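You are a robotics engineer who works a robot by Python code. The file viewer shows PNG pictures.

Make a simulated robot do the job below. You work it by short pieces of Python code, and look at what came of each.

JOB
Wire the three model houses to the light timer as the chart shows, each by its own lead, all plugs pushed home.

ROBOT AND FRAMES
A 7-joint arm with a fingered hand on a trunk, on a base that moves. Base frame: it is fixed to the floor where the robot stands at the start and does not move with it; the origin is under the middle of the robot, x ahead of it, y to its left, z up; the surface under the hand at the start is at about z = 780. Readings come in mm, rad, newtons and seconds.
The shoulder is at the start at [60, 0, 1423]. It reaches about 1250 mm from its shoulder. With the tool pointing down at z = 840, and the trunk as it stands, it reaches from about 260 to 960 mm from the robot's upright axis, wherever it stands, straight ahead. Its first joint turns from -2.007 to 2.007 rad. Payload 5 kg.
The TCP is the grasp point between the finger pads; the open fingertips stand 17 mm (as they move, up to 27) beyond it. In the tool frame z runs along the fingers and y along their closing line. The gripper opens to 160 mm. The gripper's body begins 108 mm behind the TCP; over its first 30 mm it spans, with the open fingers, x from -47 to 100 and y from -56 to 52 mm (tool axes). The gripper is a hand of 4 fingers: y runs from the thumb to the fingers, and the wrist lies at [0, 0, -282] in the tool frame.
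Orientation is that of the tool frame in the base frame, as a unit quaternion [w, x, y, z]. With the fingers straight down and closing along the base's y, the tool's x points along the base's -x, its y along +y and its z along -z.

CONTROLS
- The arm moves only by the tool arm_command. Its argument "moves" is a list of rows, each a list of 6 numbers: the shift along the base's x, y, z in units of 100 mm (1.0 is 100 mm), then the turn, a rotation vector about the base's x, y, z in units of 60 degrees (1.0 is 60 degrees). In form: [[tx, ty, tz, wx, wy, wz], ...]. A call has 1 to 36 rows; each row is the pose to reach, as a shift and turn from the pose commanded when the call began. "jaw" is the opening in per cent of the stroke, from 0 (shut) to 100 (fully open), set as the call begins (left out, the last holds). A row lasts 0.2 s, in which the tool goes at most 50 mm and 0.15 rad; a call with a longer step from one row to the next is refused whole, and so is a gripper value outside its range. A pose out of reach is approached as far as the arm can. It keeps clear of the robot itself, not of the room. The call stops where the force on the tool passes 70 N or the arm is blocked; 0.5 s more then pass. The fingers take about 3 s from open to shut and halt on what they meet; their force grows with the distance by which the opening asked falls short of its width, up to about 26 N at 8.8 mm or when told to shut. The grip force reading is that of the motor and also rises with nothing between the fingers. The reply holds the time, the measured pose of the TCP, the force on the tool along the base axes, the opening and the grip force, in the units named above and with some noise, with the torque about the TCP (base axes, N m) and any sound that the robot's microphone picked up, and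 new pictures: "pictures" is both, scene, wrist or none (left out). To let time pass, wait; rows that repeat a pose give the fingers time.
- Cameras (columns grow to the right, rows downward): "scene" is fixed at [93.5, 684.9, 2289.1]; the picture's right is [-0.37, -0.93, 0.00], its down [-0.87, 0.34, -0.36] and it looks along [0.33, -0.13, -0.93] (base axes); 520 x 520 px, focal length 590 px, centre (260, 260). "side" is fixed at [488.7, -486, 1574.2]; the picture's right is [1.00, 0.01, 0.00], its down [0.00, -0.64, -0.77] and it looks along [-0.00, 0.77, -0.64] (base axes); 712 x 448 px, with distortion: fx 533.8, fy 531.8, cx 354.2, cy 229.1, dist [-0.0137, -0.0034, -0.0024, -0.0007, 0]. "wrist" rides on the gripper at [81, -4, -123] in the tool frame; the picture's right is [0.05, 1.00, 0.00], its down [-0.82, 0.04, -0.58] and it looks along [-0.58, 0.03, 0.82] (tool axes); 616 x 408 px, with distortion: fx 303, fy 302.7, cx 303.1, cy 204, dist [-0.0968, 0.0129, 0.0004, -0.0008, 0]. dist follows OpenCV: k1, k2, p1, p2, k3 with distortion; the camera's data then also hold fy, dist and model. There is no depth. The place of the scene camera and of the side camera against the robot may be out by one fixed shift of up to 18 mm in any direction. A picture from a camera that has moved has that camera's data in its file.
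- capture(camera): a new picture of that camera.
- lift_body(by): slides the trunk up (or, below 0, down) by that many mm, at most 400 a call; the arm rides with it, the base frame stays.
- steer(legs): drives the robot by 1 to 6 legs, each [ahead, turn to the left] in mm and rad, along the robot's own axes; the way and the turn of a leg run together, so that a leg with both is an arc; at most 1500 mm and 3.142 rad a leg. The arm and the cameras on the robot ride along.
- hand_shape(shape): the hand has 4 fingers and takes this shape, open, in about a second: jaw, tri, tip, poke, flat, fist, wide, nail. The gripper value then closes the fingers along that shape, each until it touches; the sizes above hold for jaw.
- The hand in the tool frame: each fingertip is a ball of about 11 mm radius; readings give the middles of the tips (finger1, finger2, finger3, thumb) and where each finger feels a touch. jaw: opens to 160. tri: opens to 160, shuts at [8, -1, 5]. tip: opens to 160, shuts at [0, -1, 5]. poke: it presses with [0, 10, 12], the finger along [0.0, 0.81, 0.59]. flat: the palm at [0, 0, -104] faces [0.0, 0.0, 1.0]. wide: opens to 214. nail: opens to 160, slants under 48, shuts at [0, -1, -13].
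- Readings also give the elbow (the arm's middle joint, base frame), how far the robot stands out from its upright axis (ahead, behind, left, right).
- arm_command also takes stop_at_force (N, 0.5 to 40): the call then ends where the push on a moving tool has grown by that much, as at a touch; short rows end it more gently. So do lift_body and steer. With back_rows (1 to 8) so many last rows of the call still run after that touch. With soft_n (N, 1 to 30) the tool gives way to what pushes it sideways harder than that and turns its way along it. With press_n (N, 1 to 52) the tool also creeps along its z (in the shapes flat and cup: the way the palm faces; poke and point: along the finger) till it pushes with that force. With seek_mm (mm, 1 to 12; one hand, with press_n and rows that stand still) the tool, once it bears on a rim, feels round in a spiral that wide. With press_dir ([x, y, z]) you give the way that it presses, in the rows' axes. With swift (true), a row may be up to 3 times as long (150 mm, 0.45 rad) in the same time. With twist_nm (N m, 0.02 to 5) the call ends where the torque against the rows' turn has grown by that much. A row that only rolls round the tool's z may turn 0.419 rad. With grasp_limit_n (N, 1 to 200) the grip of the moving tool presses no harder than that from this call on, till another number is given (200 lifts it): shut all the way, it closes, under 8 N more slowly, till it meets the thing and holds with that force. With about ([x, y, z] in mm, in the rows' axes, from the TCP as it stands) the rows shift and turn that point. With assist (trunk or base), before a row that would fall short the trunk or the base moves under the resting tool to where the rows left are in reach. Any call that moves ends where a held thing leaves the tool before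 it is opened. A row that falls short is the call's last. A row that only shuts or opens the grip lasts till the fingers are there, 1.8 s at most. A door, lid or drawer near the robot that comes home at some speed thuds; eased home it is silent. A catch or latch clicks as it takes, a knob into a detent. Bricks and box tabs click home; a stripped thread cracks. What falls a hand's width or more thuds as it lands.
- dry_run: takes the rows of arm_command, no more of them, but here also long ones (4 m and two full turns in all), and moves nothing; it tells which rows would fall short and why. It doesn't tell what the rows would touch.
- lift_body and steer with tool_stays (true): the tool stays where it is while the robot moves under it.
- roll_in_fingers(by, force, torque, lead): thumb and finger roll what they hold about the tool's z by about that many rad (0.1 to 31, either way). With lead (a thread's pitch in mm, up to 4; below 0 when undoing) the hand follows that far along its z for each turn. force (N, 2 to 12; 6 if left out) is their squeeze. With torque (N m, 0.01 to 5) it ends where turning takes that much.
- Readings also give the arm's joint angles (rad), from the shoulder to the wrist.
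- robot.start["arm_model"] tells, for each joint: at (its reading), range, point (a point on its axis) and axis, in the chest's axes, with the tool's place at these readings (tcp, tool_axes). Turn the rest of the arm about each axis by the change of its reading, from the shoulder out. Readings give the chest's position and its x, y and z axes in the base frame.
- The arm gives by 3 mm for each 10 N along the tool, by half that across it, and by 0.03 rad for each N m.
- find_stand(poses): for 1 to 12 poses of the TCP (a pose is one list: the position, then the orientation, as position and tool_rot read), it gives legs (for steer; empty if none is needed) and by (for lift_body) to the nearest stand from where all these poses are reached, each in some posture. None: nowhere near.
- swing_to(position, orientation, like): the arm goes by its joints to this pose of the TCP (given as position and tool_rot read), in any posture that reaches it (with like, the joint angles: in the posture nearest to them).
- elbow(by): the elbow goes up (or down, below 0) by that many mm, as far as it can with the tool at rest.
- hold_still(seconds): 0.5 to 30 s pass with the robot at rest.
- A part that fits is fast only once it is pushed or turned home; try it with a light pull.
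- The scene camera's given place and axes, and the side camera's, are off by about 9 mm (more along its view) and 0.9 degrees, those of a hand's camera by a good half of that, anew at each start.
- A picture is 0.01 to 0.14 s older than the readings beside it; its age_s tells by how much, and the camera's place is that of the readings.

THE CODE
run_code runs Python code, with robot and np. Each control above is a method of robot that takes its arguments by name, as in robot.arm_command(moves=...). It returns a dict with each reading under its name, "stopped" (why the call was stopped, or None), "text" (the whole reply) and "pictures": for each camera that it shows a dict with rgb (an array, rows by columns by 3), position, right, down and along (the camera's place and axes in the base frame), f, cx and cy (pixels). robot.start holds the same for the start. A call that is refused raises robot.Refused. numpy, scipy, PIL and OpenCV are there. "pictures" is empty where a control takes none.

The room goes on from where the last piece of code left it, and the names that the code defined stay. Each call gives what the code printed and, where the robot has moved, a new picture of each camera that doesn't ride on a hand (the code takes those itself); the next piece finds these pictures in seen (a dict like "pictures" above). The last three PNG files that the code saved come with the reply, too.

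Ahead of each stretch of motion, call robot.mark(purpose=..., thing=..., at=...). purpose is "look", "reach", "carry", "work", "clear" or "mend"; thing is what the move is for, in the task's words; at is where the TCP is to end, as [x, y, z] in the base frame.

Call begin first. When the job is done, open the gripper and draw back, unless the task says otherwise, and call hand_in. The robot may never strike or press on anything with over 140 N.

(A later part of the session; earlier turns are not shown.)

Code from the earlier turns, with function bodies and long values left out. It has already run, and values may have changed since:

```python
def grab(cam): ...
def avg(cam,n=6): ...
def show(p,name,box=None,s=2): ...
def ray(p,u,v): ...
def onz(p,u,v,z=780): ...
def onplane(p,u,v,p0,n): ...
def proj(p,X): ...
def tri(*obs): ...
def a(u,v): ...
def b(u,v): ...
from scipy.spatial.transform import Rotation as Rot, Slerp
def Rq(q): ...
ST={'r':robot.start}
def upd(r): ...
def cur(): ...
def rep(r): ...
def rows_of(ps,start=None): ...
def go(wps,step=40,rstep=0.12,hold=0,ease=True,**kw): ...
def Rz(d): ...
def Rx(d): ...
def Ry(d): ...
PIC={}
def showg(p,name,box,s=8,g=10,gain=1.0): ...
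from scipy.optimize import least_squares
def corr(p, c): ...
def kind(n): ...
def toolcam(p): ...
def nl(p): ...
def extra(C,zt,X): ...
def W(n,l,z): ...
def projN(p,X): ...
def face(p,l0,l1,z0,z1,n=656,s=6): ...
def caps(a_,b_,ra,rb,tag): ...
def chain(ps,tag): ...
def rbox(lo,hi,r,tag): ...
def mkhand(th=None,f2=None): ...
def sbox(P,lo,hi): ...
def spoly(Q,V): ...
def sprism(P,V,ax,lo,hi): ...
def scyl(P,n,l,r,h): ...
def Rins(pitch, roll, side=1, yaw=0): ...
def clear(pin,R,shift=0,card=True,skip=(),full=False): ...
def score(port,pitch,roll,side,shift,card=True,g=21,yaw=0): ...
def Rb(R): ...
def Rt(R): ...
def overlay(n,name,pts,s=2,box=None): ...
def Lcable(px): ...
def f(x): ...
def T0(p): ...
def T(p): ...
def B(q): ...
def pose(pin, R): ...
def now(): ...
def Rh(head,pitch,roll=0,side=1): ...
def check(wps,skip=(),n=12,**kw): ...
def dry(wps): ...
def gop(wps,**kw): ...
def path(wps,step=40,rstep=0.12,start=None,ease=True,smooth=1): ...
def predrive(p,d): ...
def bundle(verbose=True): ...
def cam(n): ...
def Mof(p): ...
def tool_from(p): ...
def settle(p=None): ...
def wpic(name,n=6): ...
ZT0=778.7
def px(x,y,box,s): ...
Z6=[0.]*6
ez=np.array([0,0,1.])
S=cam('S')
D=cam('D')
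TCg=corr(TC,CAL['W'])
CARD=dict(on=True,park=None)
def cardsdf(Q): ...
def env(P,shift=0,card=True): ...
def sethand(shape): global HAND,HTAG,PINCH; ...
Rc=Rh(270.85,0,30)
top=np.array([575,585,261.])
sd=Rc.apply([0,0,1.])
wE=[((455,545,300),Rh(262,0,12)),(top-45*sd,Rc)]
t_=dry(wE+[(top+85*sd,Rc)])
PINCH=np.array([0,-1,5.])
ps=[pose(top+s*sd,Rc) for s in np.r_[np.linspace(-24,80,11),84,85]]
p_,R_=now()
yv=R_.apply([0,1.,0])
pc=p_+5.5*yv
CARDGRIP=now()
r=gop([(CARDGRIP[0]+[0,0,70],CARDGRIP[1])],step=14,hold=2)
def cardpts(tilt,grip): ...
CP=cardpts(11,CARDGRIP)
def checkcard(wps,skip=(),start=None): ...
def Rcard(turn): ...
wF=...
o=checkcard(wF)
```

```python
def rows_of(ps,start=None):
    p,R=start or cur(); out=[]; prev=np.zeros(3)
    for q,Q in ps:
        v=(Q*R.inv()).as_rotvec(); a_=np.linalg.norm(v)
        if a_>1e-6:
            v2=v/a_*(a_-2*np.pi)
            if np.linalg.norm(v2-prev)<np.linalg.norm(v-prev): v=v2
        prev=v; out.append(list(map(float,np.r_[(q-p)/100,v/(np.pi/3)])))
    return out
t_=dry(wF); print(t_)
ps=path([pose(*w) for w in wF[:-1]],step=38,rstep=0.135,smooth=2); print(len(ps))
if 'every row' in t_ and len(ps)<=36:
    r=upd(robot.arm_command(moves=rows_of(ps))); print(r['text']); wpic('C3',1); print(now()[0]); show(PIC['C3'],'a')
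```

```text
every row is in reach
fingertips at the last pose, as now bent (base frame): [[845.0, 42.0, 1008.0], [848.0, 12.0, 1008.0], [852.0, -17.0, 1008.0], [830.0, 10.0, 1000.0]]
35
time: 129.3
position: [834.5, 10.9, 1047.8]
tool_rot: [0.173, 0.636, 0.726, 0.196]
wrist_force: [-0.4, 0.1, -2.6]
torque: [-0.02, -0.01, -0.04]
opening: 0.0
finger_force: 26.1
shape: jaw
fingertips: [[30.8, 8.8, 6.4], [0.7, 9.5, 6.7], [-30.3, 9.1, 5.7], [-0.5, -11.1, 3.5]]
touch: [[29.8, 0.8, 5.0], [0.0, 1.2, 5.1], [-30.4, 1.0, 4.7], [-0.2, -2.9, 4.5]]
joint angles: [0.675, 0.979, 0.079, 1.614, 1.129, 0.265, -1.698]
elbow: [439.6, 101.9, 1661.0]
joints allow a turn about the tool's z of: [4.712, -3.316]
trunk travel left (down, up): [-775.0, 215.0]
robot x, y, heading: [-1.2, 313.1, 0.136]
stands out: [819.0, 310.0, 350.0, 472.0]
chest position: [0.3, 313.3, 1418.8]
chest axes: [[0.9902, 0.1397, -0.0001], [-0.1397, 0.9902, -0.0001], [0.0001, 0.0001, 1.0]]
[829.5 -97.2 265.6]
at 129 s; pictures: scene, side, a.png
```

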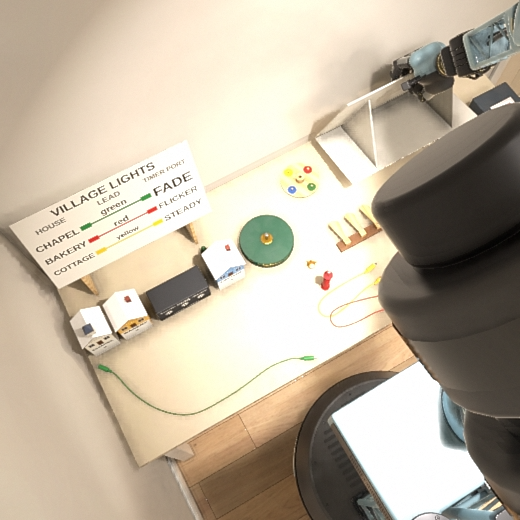

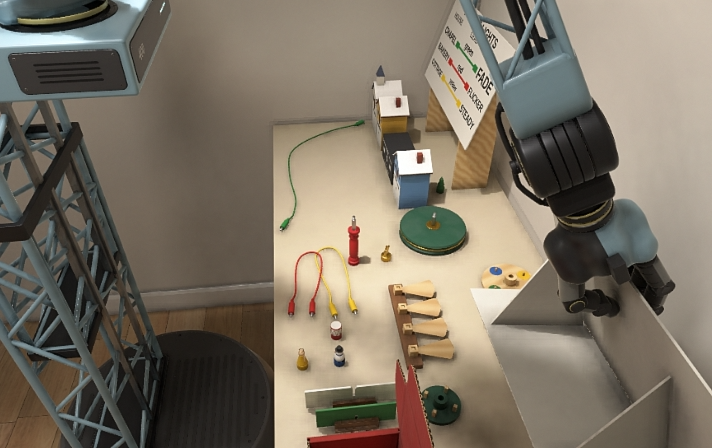

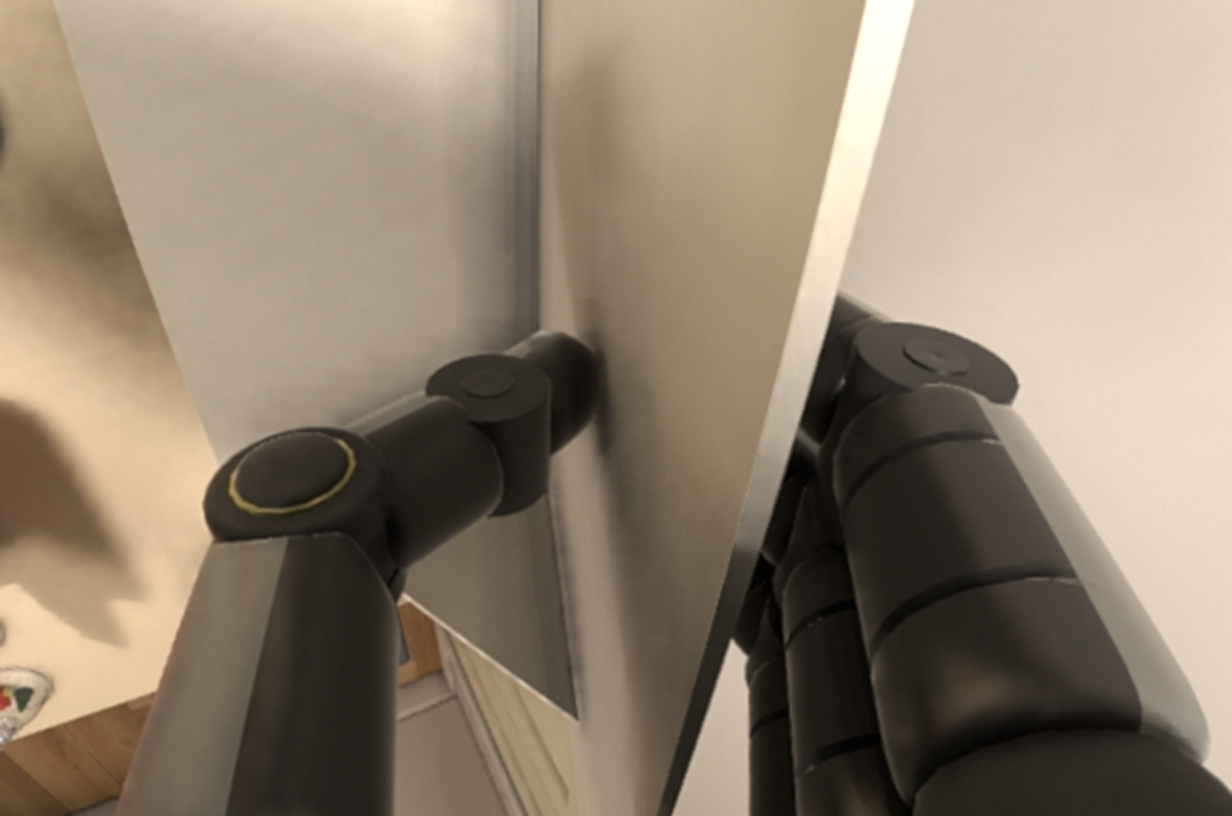

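```python
X,e=tri((S,351,186.5),(D,471,289)); print(T(X),e); print((now()[1].apply(CP)+now()[0])[[13,-1,-14]])
Rp=Rcard(-180.8); foot=np.array([903.,-95,0]); rad=np.hypot(106,189.5); a1=np.degrees(np.arctan2(106,189.5))
def arc(a_,dh=0): return foot+np.array([-rad*np.sin(np.radians(a_)),0,rad*np.cos(np.radians(a_))+dh])
ps=path([pose(arc(a1-10,6),Rp)],step=14)+[pose(arc(a1-10+k,dh),Rp) for k,dh in[(0,2),(1,0.5),(3,0),(5,0),(7,0),(8.7,0),(10,0),(10,0)]]
r=upd(robot.arm_command(moves=rows_of(ps),stop_at_force=12)); print(r['text']); wpic('C4',1); print(now()[0]); show(PIC['C4'],'a')
```

```text
[718.7 119.4  81.6] [3.7, 3.7]
[[ 711.3  116.3   96.6]
 [ 706.1 -306.6   96. ]
 [ 894.6 -308.9   59.4]]
time: 133.6
position: [803.6, 8.1, 974.3]
tool_rot: [0.174, 0.636, 0.725, 0.197]
wrist_force: [2.9, -0.5, 2.4]
torque: [0.02, -0.09, -0.02]
opening: 0.0
finger_force: 25.7
shape: jaw
fingertips: [[30.8, 8.8, 6.4], [0.7, 9.5, 6.7], [-30.3, 9.1, 5.7], [-0.4, -12.0, 4.0]]
touch: [[29.8, 0.8, 6.2], [-0.4, 1.3, 5.6], [-30.1, 1.3, 5.6], [-0.6, -1.7, 4.1]]
joint angles: [0.915, 1.119, 0.374, 1.646, 1.134, 0.04, -1.929]
elbow: [405.1, 6.9, 1599.3]
joints allow a turn about the tool's z of: [5.236, -3.491]
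trunk travel left (down, up): [-775.0, 215.0]
robot x, y, heading: [-1.3, 313.1, 0.136]
stands out: [787.0, 310.0, 350.0, 476.0]
chest position: [-0.7, 313.8, 1419.6]
chest axes: [[0.9902, 0.1397, 0.0], [-0.1397, 0.9902, 0.0002], [0.0, -0.0002, 1.0]]
[799.  -94.8 191.3]
at 134 s; pictures: scene, side, a.png
```

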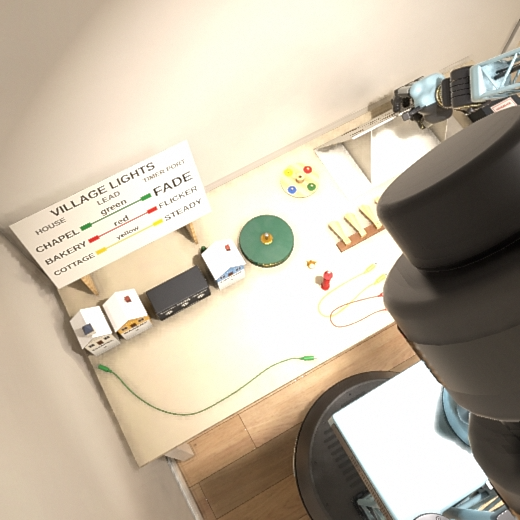

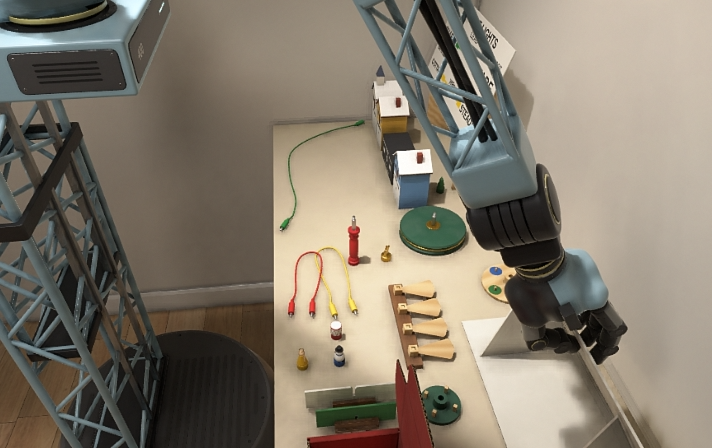

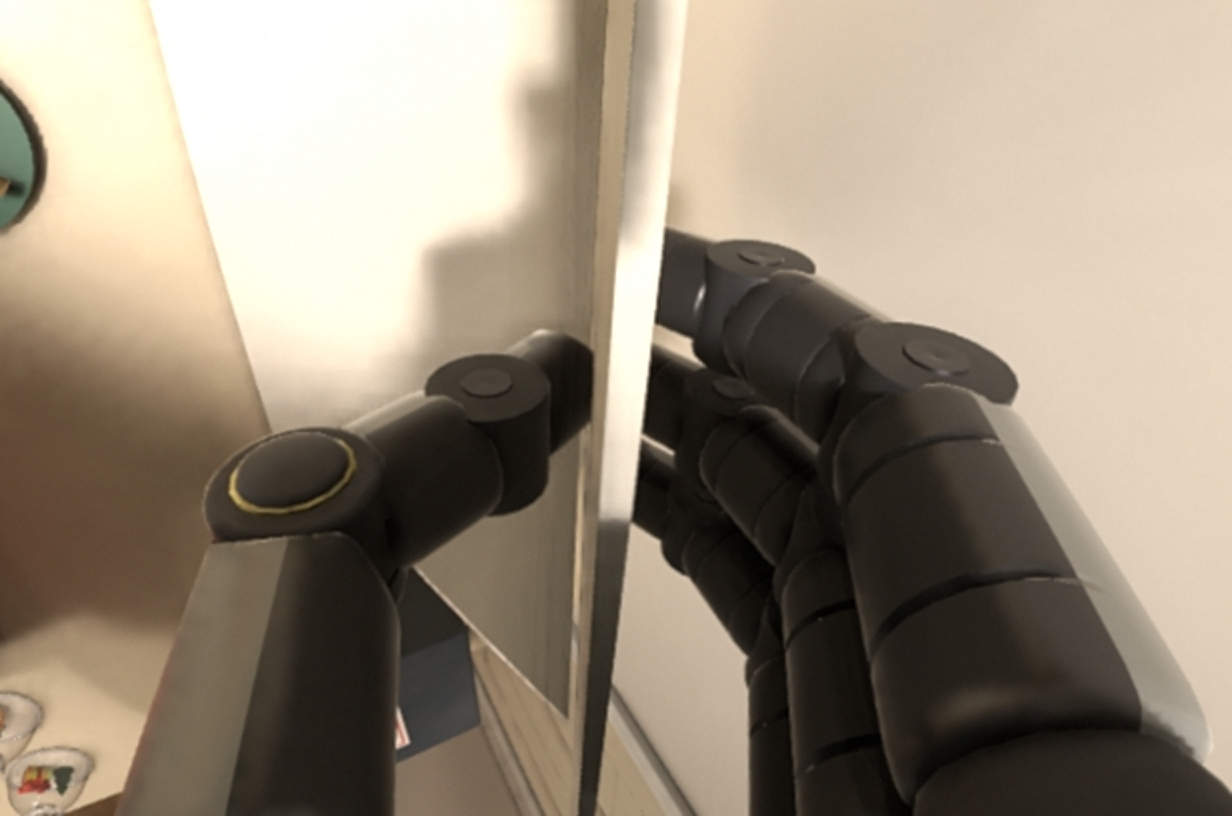

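```python
PARKGRIP=now(); print(PARKGRIP[0])
robot.mark(purpose='clear',thing='pyramid card',at=list(B((700,-60,340))))
p_,R_=now(); sd2=R_.apply([0,0,1.])
ps=[pose(p_+[0,0,0.3],R_)]*3+path([pose(p_-125*sd2,R_),pose((680,0,350),Rz(-12)*R_)],step=28)
r=upd(robot.arm_command(moves=rows_of(ps),jaw=17)); rep(r); settle(); print(now()[0],r['joint angles'])
CARD['park']=lambda P: np.c_[422+(905-P[:,0]),585-(P[:,1]+95),P[:,2]]
AM=robot.start['arm_model']
def fk(q,r=None):
    r=r or ST['r']; Rr=Rot.identity(); t=np.zeros(3); pts=[]
    for i in range(7):
        p=Rr.apply(AM['point'][i])+t; ax=Rr.apply(AM['axis'][i]); pts.append(p); Q=Rot.from_rotvec(ax/np.linalg.norm(ax)*(q[i]-AM['at'][i])); t=Q.apply(t-p)+p; Rr=Q*Rr
    C=np.array(r['chest axes']).T; c=np.array(r['chest position'])
    return C@(Rr.apply(AM['tcp'])+t)+c, Rot.from_matrix(C@Rr.as_matrix()@np.array(AM['tool_axes']).T), [C@p+c for p in pts]
LIM=np.array(AM['range'])
def ik(pz,q0):
    def f(q):
        p,R,_=fk(q); return np.r_[(p-pz[0]),(R*pz[1].inv()).as_rotvec()*300,(q-q0)*2,q[2]*6]
    s=least_squares(f,np.clip(q0,LIM[:,0]+.01,LIM[:,1]-.01),bounds=(LIM[:,0],LIM[:,1])); return s.x,np.linalg.norm(s.fun[:6])
print(fk(r['joint angles'])[0],cur()[0])
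c=cam('G16'); No=T(onz(c,311.5,21.5,ZT0+5.5)); Ff=T(onz(c,309.3,34,ZT0+5.5)); Rr=T(onz(c,304.5,69.5,ZT0+5.5)); print(No,Ff,Rr,np.degrees(np.arctan2(*(Ff-Rr)[1::-1])))
print([T(onz(c,*uv,ZT0)) for uv in[(329,0),(365,165),(401,352)]])
sethand('tip')
for nm,pz in dict(edge=pose((362,455,5.5),Rh(-110,50,-27)),red=pose((362,190,5.5),Rh(-95,50,-27)),cha=pose((638,888,34),Rh(0,50)),cot=pose((638,521,34),Rh(0,50)),high=pose((420,480,620),Rh(-60,40))).items():
    q,e=ik(pz,np.array([-0.5,1.2,0,2,0.5 if nm in('cha','cot') else -1,-0.6,1.5])); print(nm,q.round(2).tolist(),round(e,1))
```

```text
[799.  -94.8 191.3]
t 138.1 pos [672.7, 88.2, 1129.2] F [0.4, 0.0, 0.1] T [-0.01, -0.01, -0.02] open 26.6 ff 0.0 stop None
[679.9   0.3 347.5] [1.262, 0.85, 0.829, 2.171, 1.052, -0.37, -1.662]
[ 673.1   87.1 1129.3] [ 672.8   86.9 1131.1]
[373.9 430.5   5.5] [378.  438.4   5.5] [389.2 462.6   5.5] -114.82848500371908
[array([357.2, 420.3,   0. ]), array([358.3, 565.9,   0. ]), array([360.3, 935.2,   0. ])]
edge [-1.45, 1.62, -0.45, 1.82, -2.86, -0.69, 1.52] 0.0
red [-1.02, 1.75, -0.26, 2.18, -1.78, 0.42, 0.11] 0.0
cha [-1.01, 1.46, 0.06, 1.43, 1.24, -0.82, 1.23] 0.0
cot [-0.56, 1.44, 0.01, 2.06, 0.47, -1.19, 1.77] 0.0
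high [-0.91, 0.01, 0.04, 2.36, 2.47, -1.21, 0.83] 0.1
at 138 s; pictures: scene, side
```

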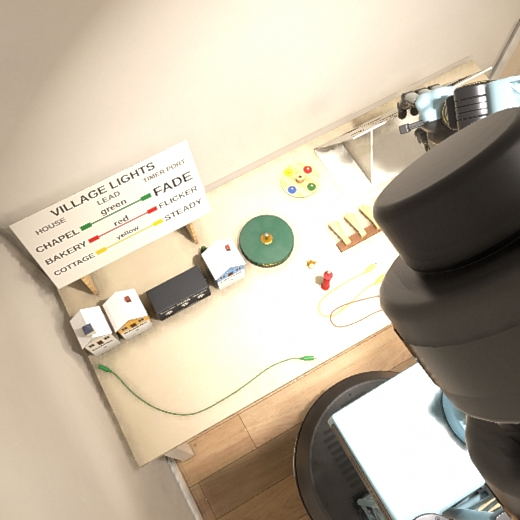

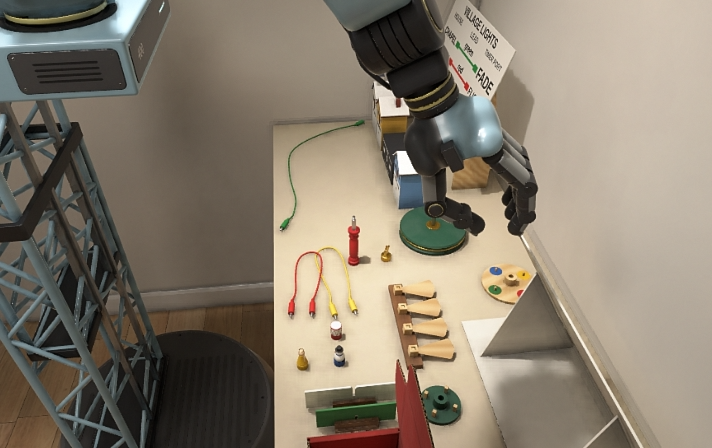

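```python
print(clear(*now()))
TH=50
G=np.array([386.8,457.5,5.5]); Re=Rh(248,TH,-4)
wG=[((590,230,360),Rh(150,10,-10)),((440,430,200),Rh(232,38,-5)),((G[0],G[1],45),Re)]
print(check(wG)); t_=dry(wG); print(t_)
robot.mark(purpose='reach',thing='green lead, first plug',at=list(pose((360,467,6),Rh(245,TH,-28))[0]))
if 'every row' in t_ and check(wG)[0][0]>10:
    r=upd(robot.hand_shape(shape='tip')); settle()
    r=gop(wG,jaw=13,hold=1,rstep=0.13); print(r['joint angles'],r['elbow'],r['fingertips']); wpic('H1',4); print(now()[0]); show(PIC['H1'],'a'); showg(PIC['H1'],'b',(230,110,380,260),8)
```

```text
(100.4, 'pcard', 'f2')
((32.4, 'table', 'f2'), [387.0, 458.0, 45.0])
every row is in reach
fingertips at the last pose, as now bent (base frame): [[294.0, 492.0, 844.0], [301.0, 510.0, 821.0], [307.0, 528.0, 798.0], [349.0, 498.0, 826.0]]
t 146.2 pos [324.7, 508.3, 829.0] F [-0.8, 0.6, 1.0] T [-0.01, -0.03, -0.03] open 21.4 ff 0.1 stop None
  pinch [386.2 458.8  47. ]
[-0.728, 1.384, 0.045, 1.841, -0.562, 0.826, -1.37] [380.2, 701.4, 1473.1] [[30.0, 122.4, -13.2], [-0.1, 20.8, 5.5], [-29.9, 125.5, -14.8], [0.7, -23.8, 3.1]]
[384.6 457.4  47.1]
at 146 s; pictures: scene, side, a.png, b.png
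```

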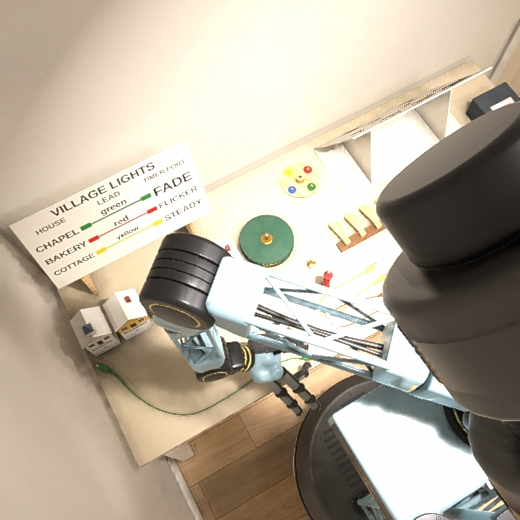

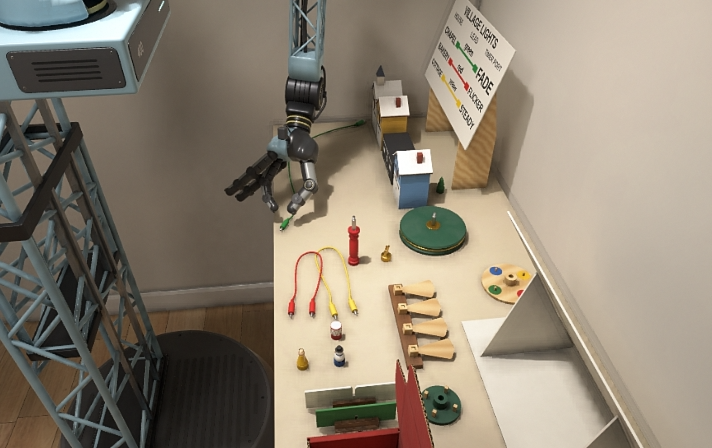

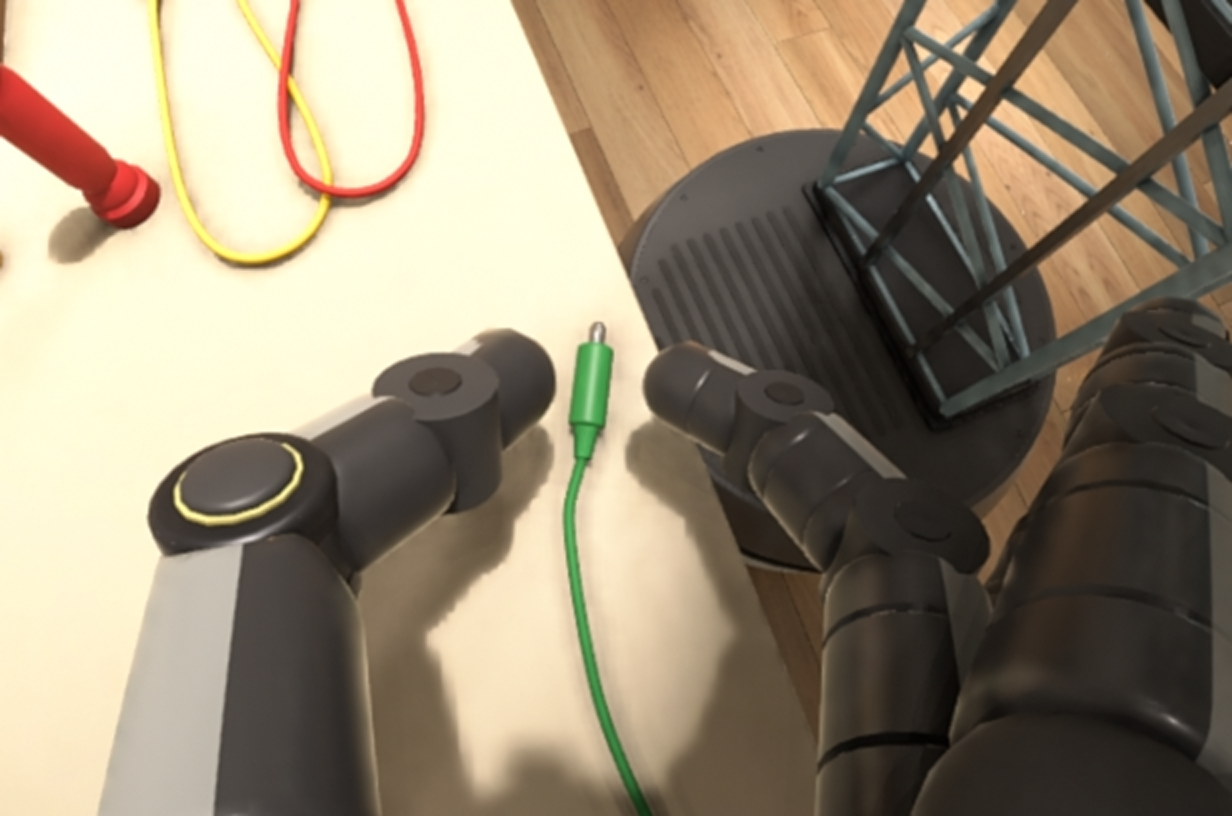

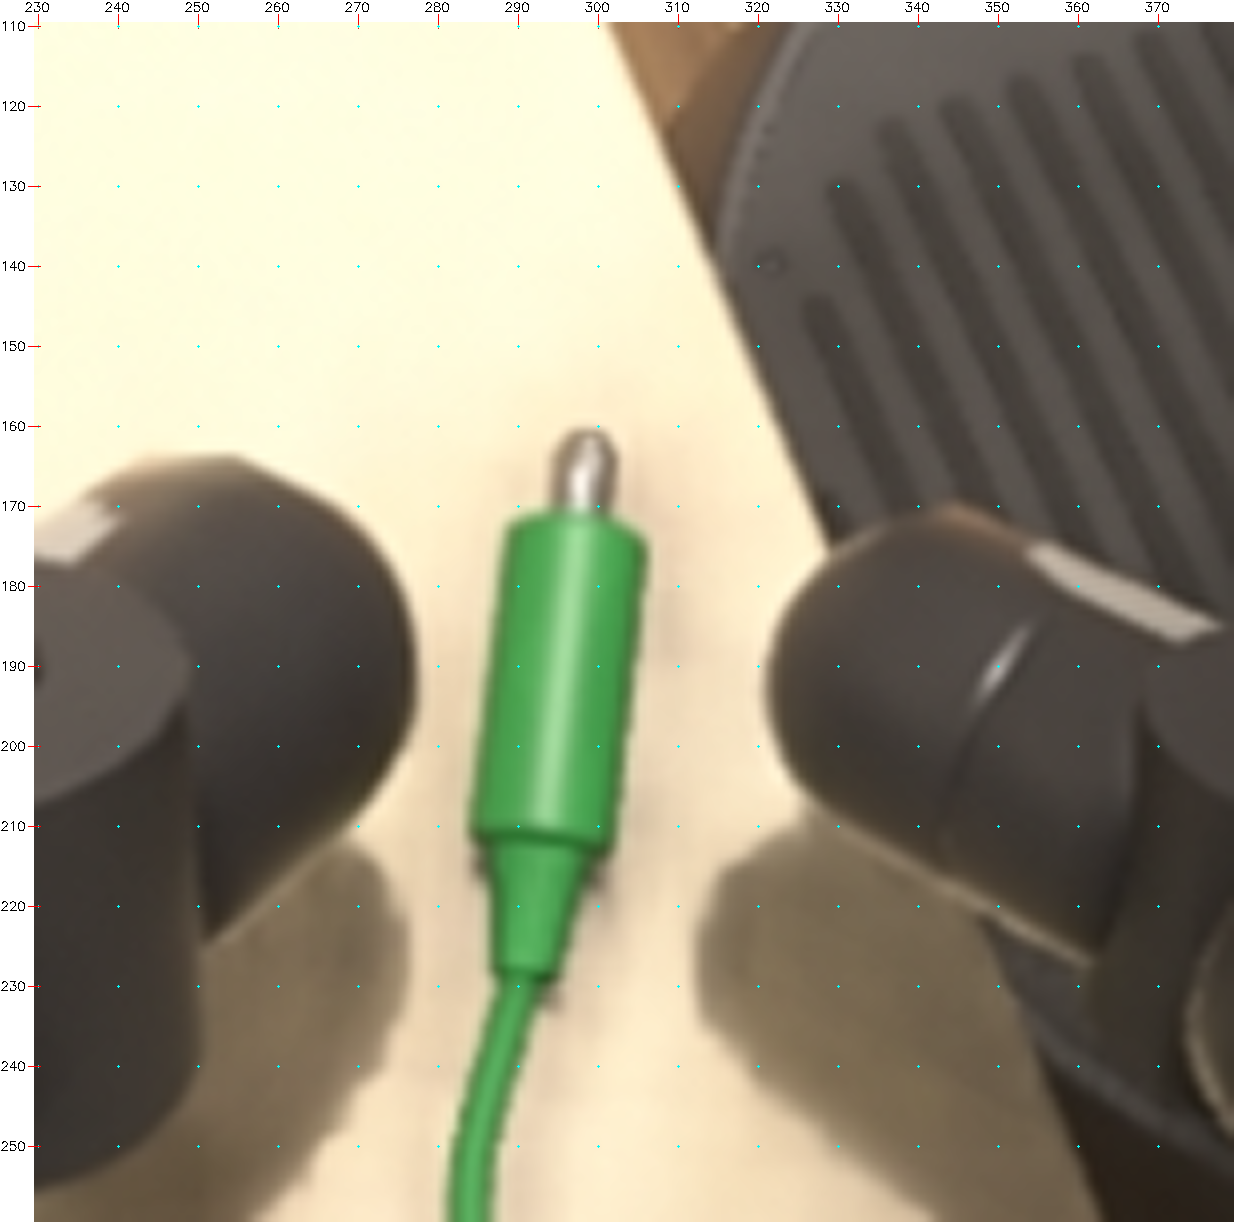

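```python
c=cam('H1'); Ff=T(onz(c,297.3,174,ZT0+5.5)); Rr=T(onz(c,293,212.3,ZT0+5.5)); d=(Ff-Rr)/np.linalg.norm(Ff-Rr); print(Ff,Rr,np.linalg.norm(Ff-Rr),np.degrees(np.arctan2(d[1],d[0])))
ed=[T(onz(c,*uv,ZT0)) for uv in[(301.5,110),(329,175),(363,260)]]; print(ed); NE=ed[1][0]
def thumb_h(R):
    dn=R.inv().apply([0,0,-1.]); return max(13.2,max(dn@[sx,-2.5,14.8] for sx in(-7.5,7.5)))
def sweep_pose(spot,hd,w,ne,lat=16.3,maxroll=28,th=TH,dh=0.7):
    # thumb pushes the plug's spot; roll as far as the edge lets the finger dip
    u=np.array([np.cos(np.radians(hd+90)),np.sin(np.radians(hd+90)),0]); best=None
    for ro in np.arange(0,maxroll+.1,0.5):
        R=Rh(hd,th,-ro); tc=np.r_[spot[:2],0]+lat*u+[0,0,thumb_h(R)+dh]; pin=tc-R.apply(np.array([0,-0.9-w/2-13,4.2])-PINCH)
        ok=True
        for y,z,r_ in[(-0.9+w/2+11,5.8,11.6),(27+w/2,-15,13.5)]:
            fc=pin+R.apply(np.array([0,y,z])-PINCH); dist=np.hypot(max(ne-fc[0],0),max(fc[2],0)); ok&=dist>=r_
        if ok or best is None: best=(pin,R,ro)
        else: break
    return best
hd=245; u=np.array([np.cos(np.radians(hd+90)),np.sin(np.radians(hd+90)),0]); sp0=Ff-19.5*d
L=(sp0[0]-(NE+3.5))/u[0]
seq=[sweep_pose(sp0+4*u,hd,21,NE)]+[sweep_pose(sp0-s*u,hd,w,NE) for s,w in zip(np.linspace(0,L,8),[18,15,15,15,15,15,15,15])]
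for s in seq: print(s[0],s[2])
```

```text
[379.  432.8   5.5] [390.  455.6   5.5] 25.331442302209283 -115.90387767180971
[array([359.3, 386.2,   0. ]), array([359.3, 438.8,   0. ]), array([360. , 497.5,   0. ])]
[384.4 450.9  13.7] 3.5
[382.1 452.   13.6] 4.0
[379.9 453.   13.5] 4.5
[376.4 454.6  13.5] 4.5
[372.9 456.3  13.3] 5.0
[369.4 457.9  12.4] 7.0
[366.1 459.4  10.7] 11.0
[363.5 460.7   6.6] 20.0
[361.1 461.8   3.7] 28.0
at 146 s; pictures: none, as the robot has not moved
```

```python
def runsweep(seq,jaw,first_step=14):
    ps=path([pose(*seq[0][:2])],step=first_step)
    ps+=path([pose(*s[:2]) for s in seq[1:]],step=4.5,rstep=0.07,ease=False,start=ps[-1]); ps+=[ps[-1]]
    r=upd(robot.arm_command(moves=rows_of(ps),jaw=jaw,stop_at_force=12)); rep(r); print(r.get('touch'),r['fingertips']); return r
r=runsweep(seq,10); wpic('H2',3); print(now()[0],seq[-1][0]); showg(PIC['H2'],'a',(220,100,390,270),7); show(grab('side'),'b',(220,140,340,260),8)
```

```text
t 149.3 pos [309.8, 508.5, 794.8] F [-0.1, -0.2, 0.8] T [0.0, -0.02, 0.05] open 17.8 ff 0.0 stop stopped in row 10: the force on the tool changed by as much as was asked; the commanded pose now lies on the row's line, as far along as the tool got
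None [[30.1, 124.6, -15.1], [0.1, 27.7, 8.7], [-30.5, 122.3, -13.4], [0.1, -20.1, 4.6]]
[369.6 459.9  13.3] [361.1 461.8   3.7]
at 149 s; pictures: scene, side, a.png, b.png
```

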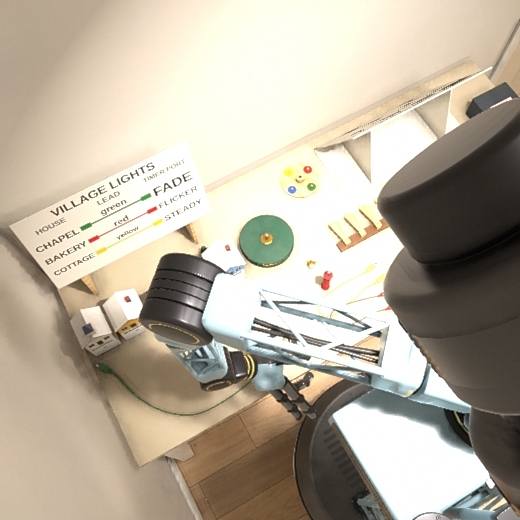

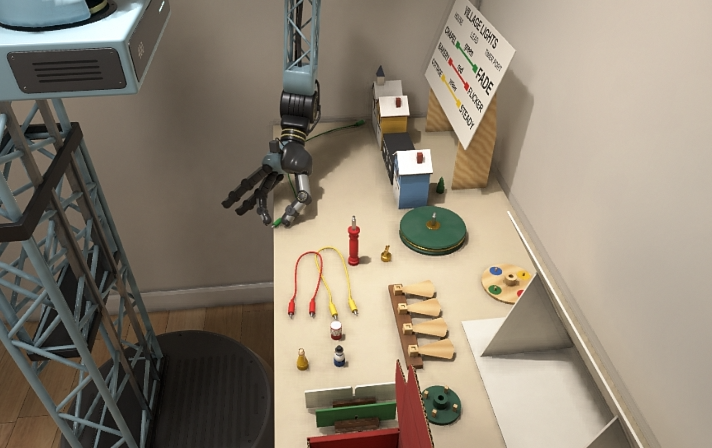

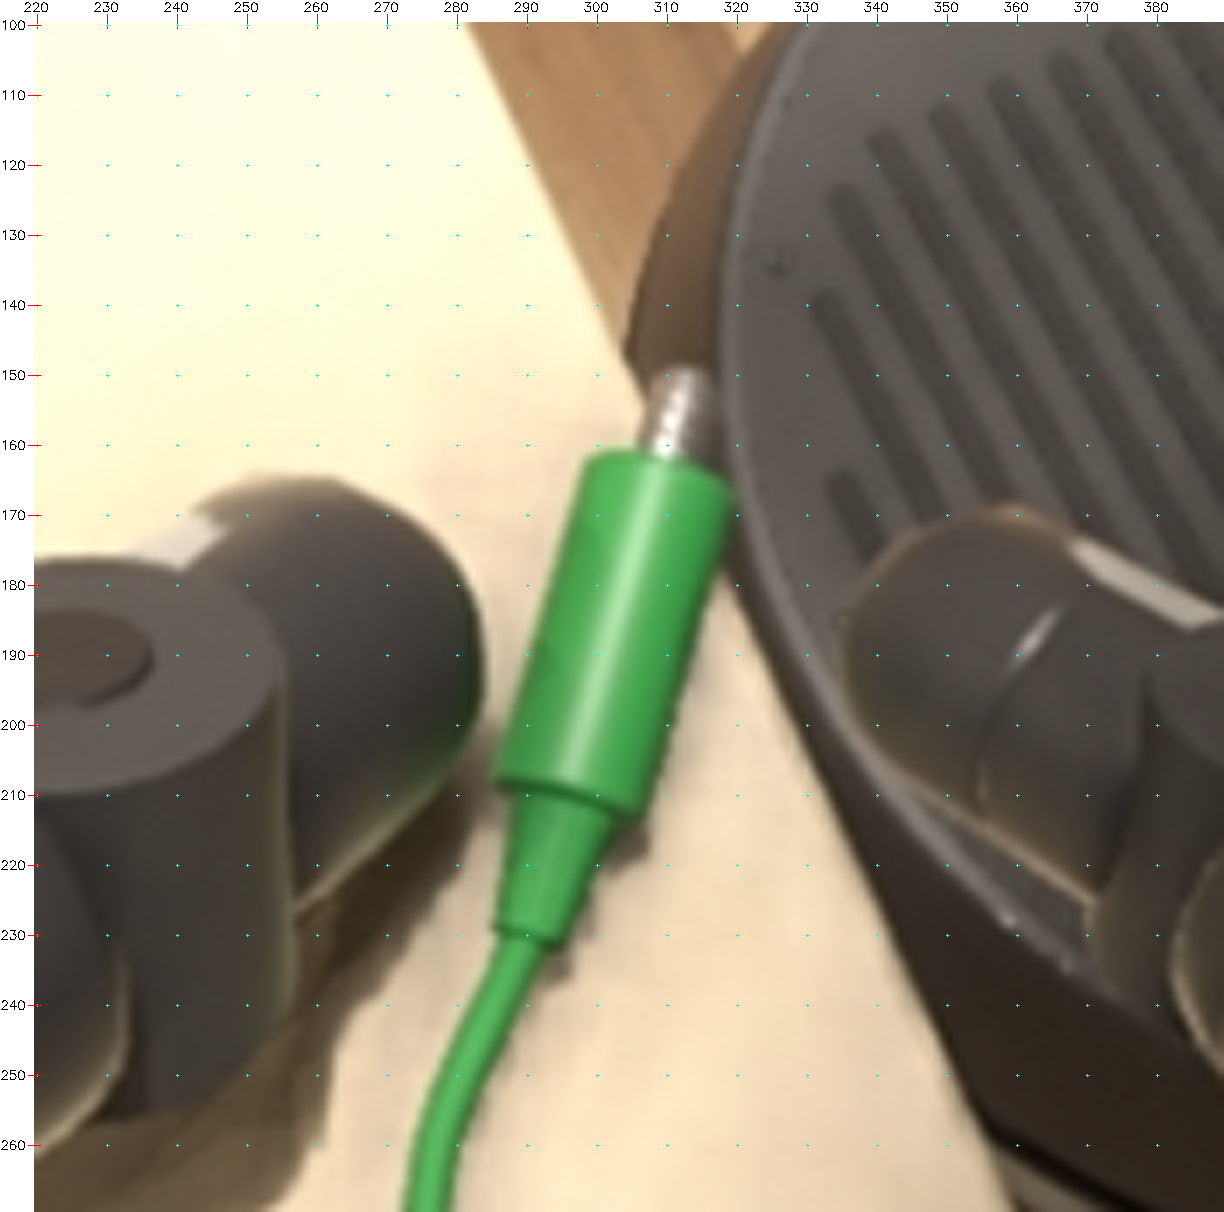

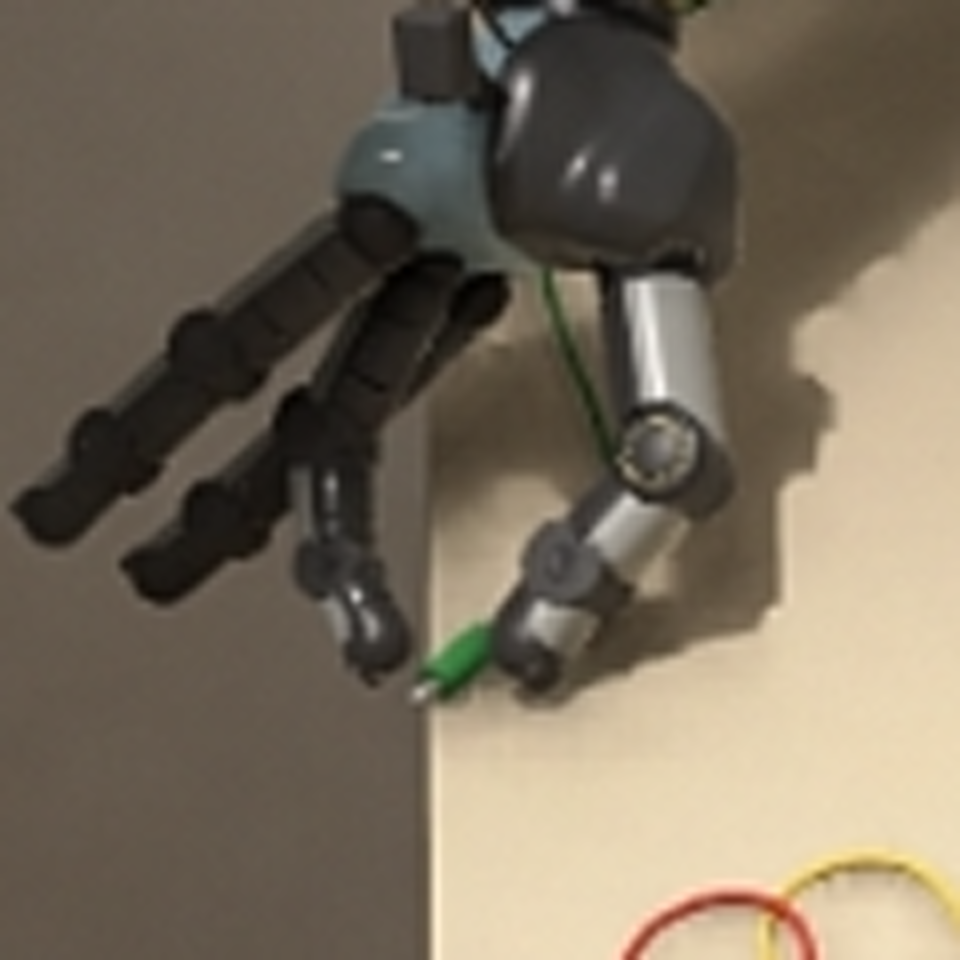

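```python
c=cam('H2'); Ff=T(onz(c,309,165.5,ZT0+5.5)); Rr=T(onz(c,296.3,211,ZT0+5.5)); d=(Ff-Rr)/np.linalg.norm(Ff-Rr); print(Ff,Rr,np.linalg.norm(Ff-Rr),np.degrees(np.arctan2(d[1],d[0])))
ed=[T(onz(c,*uv,ZT0)) for uv in[(281.5,100),(319,180),(358,268)]]; print(ed); NE=ed[1][0]
p_,R_=now()
for t in ST['r']['fingertips']: print(p_+R_.apply(np.array(t)-PINCH))
print(clear(p_,R_,full=True)[:3])
def sweep_pose(spot,hd,w,ne,lat=16.3,maxroll=29,th=TH,dh=1.0):
    u=np.array([np.cos(np.radians(hd+90)),np.sin(np.radians(hd+90)),0]); best=None
    for ro in np.arange(0,maxroll+.1,0.5):
        R=Rh(hd,th,-ro); tc=np.r_[spot[:2],0]+lat*u+[0,0,thumb_h(R)+dh]; pin=tc-R.apply(np.array([0,-0.9-w/2-13,4.2])-PINCH)
        ok=True; fy=-0.9+w/2+11
        for x,y,z,r_ in[(0,fy,5.8,12),(0,27+w/2,-15,14),(-7,fy+2,19.5,1),(7,fy+2,19.5,1),(-12,27+w/2,-15,12)]:
            fc=pin+R.apply(np.array([x,y,z])-PINCH); dist=np.hypot(max(ne-fc[0],0),max(fc[2],0)); ok&=dist>=r_
        if ok or best is None: best=(pin,R,ro)
        else: break
    return best
hd=238; u=np.array([np.cos(np.radians(hd+90)),np.sin(np.radians(hd+90)),0]); sp0=Ff-20*d
for s in np.arange(0,16,2): q=sweep_pose(sp0-s*u,hd,15,NE); print(s,(sp0-s*u),q[0],q[2])
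```

```text
[359.5 446.1   5.5] [375.  466.    5.5] 25.264175222991057 -127.8638042605934
[array([357.2, 398.2,   0. ]), array([357.4, 453.7,   0. ]), array([358.3, 503.7,   0. ])]
[250.7 511.   31.1]
[343.1 469.2   7.1]
[274.8 541.3 -15.6]
[387.  452.3  16.5]
[(0.9, 'table', 'f2'), (172.4, 'column', 'thumb'), (190.2, 'bak', 'wrist')]
0 [371.7 461.8   5.5] [367.9 463.3  13.1] 6.0
2 [370.  462.9   5.5] [366.3 464.4  12.7] 7.0
4 [368.3 464.    5.5] [364.7 465.4  11.8] 9.0
6 [366.6 465.    5.5] [363.1 466.3  11. ] 11.0
8 [364.9 466.1   5.5] [361.6 467.3   9.6] 14.0
10 [363.2 467.1   5.5] [360.4 468.    7.3] 19.0
12 [361.6 468.2   5.5] [359.6 468.5   4.6] 26.0
14 [359.9 469.3   5.5] [358.3 469.3   3.7] 29.0
at 149 s; pictures: none, as the robot has not moved
```

```python
hd=235; u=np.array([np.cos(np.radians(hd+90)),np.sin(np.radians(hd+90)),0]); sp0=Ff-21*d
seq=[sweep_pose(sp0-s*u,hd,15,NE,dh=1.5) for s in(0,3,6,9,11,13,15)]
ps=path([pose(*s[:2]) for s in seq],step=3.5,rstep=0.07,ease=False); ps+=[ps[-1]]
r=upd(robot.arm_command(moves=rows_of(ps),jaw=10,stop_at_force=12)); rep(r); print(r.get('touch'),r['fingertips'])
wpic('H3',3); print(now()[0],seq[-1][0],seq[-1][2]); showg(PIC['H3'],'a',(220,100,390,270),7); show(avg('side'),'b',(220,160,320,260),9)
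```

```text
t 152.0 pos [295.9, 518.1, 786.5] F [-4.8, -1.6, 5.8] T [0.56, 0.15, 0.56] open 16.5 ff 0.1 stop None
[None, None, [-39.8, 55.9, -81.2], None] [[30.1, 124.6, -15.1], [0.7, 19.4, 5.5], [-30.2, 123.1, -12.8], [-0.4, -21.2, 4.0]]
[358.  471.1   4.3] [358.5 471.4   4.2] 29.0
at 152 s; pictures: scene, side, a.png, b.png
```

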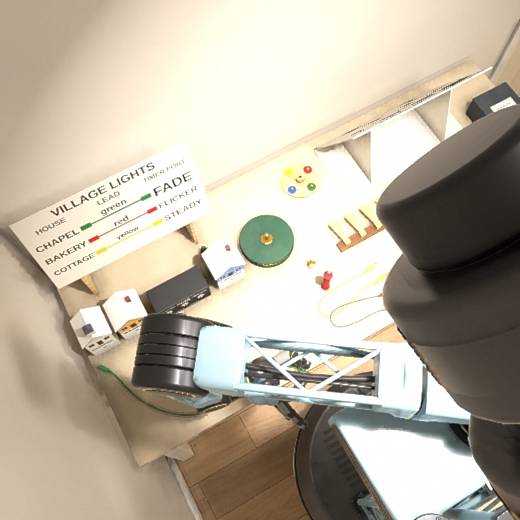

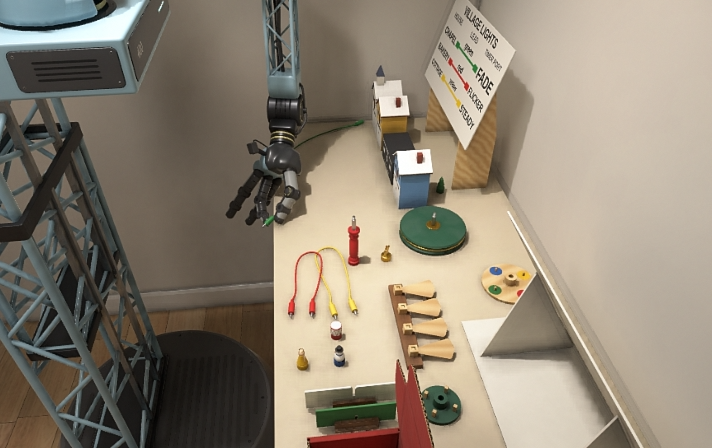

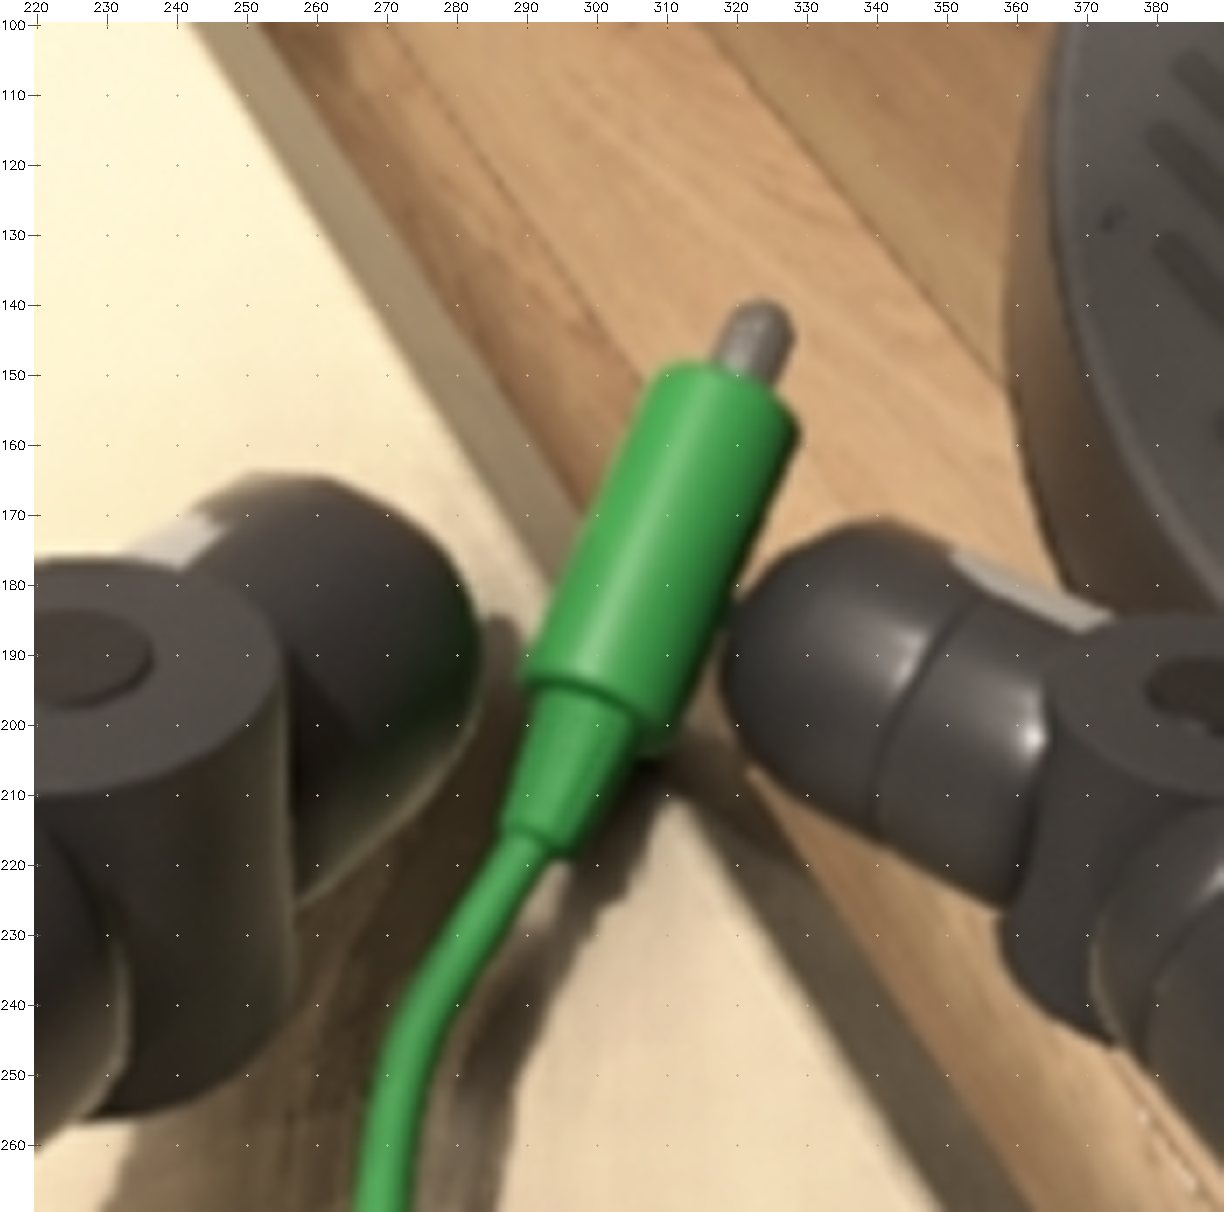

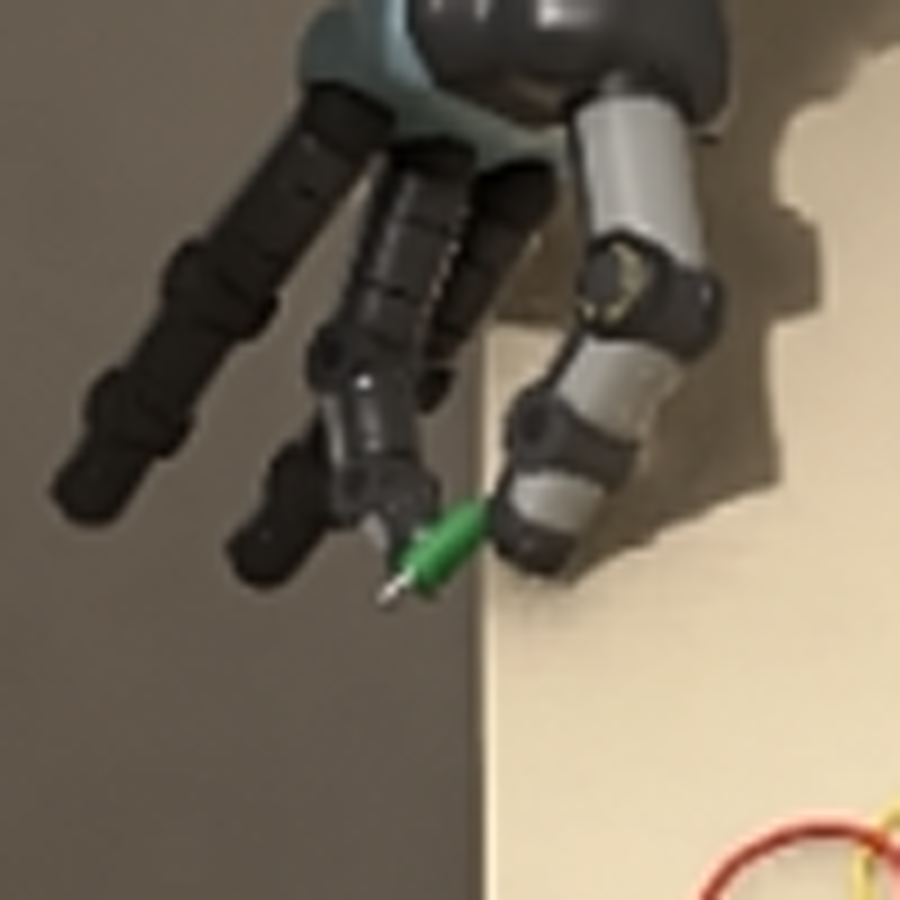

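```python
p_,R_=now(); Rn=Rh(237.5,TH,-27); fw=Rz(237).apply([1.,0,0])
r=gop([(p_+4.5*fw+[0.8,0,0.6],Rn)],step=2.5,hold=1); print(r.get('touch'))
r=upd(robot.arm_command(moves=[Z6]*2,jaw=3,grasp_limit_n=8)); rep(r); print(r.get('touch'),r['fingertips']); wpic('H4',3); showg(PIC['H4'],'a',(220,100,390,270),7)
```

```text
t 153.4 pos [296.2, 514.1, 786.3] F [-0.8, 0.0, 1.0] T [0.16, 0.01, 0.09] open 16.5 ff 0.1 stop None
  pinch [358.9 467.6   5.1]
[None, None, [-41.2, 54.4, -83.7], None]
t 154.8 pos [296.4, 514.8, 786.5] F [-2.8, 0.9, 4.1] T [0.16, -0.01, 0.42] open 7.6 ff 8.1 stop None
[None, [1.5, 4.4, 4.6], [-40.0, 50.7, -80.2], [-2.1, -10.8, 8.3]] [[30.0, 108.8, -1.9], [-0.2, 13.0, 6.9], [-29.2, 106.5, 0.4], [0.3, -16.9, 3.9]]
at 155 s; pictures: scene, side, a.png
```

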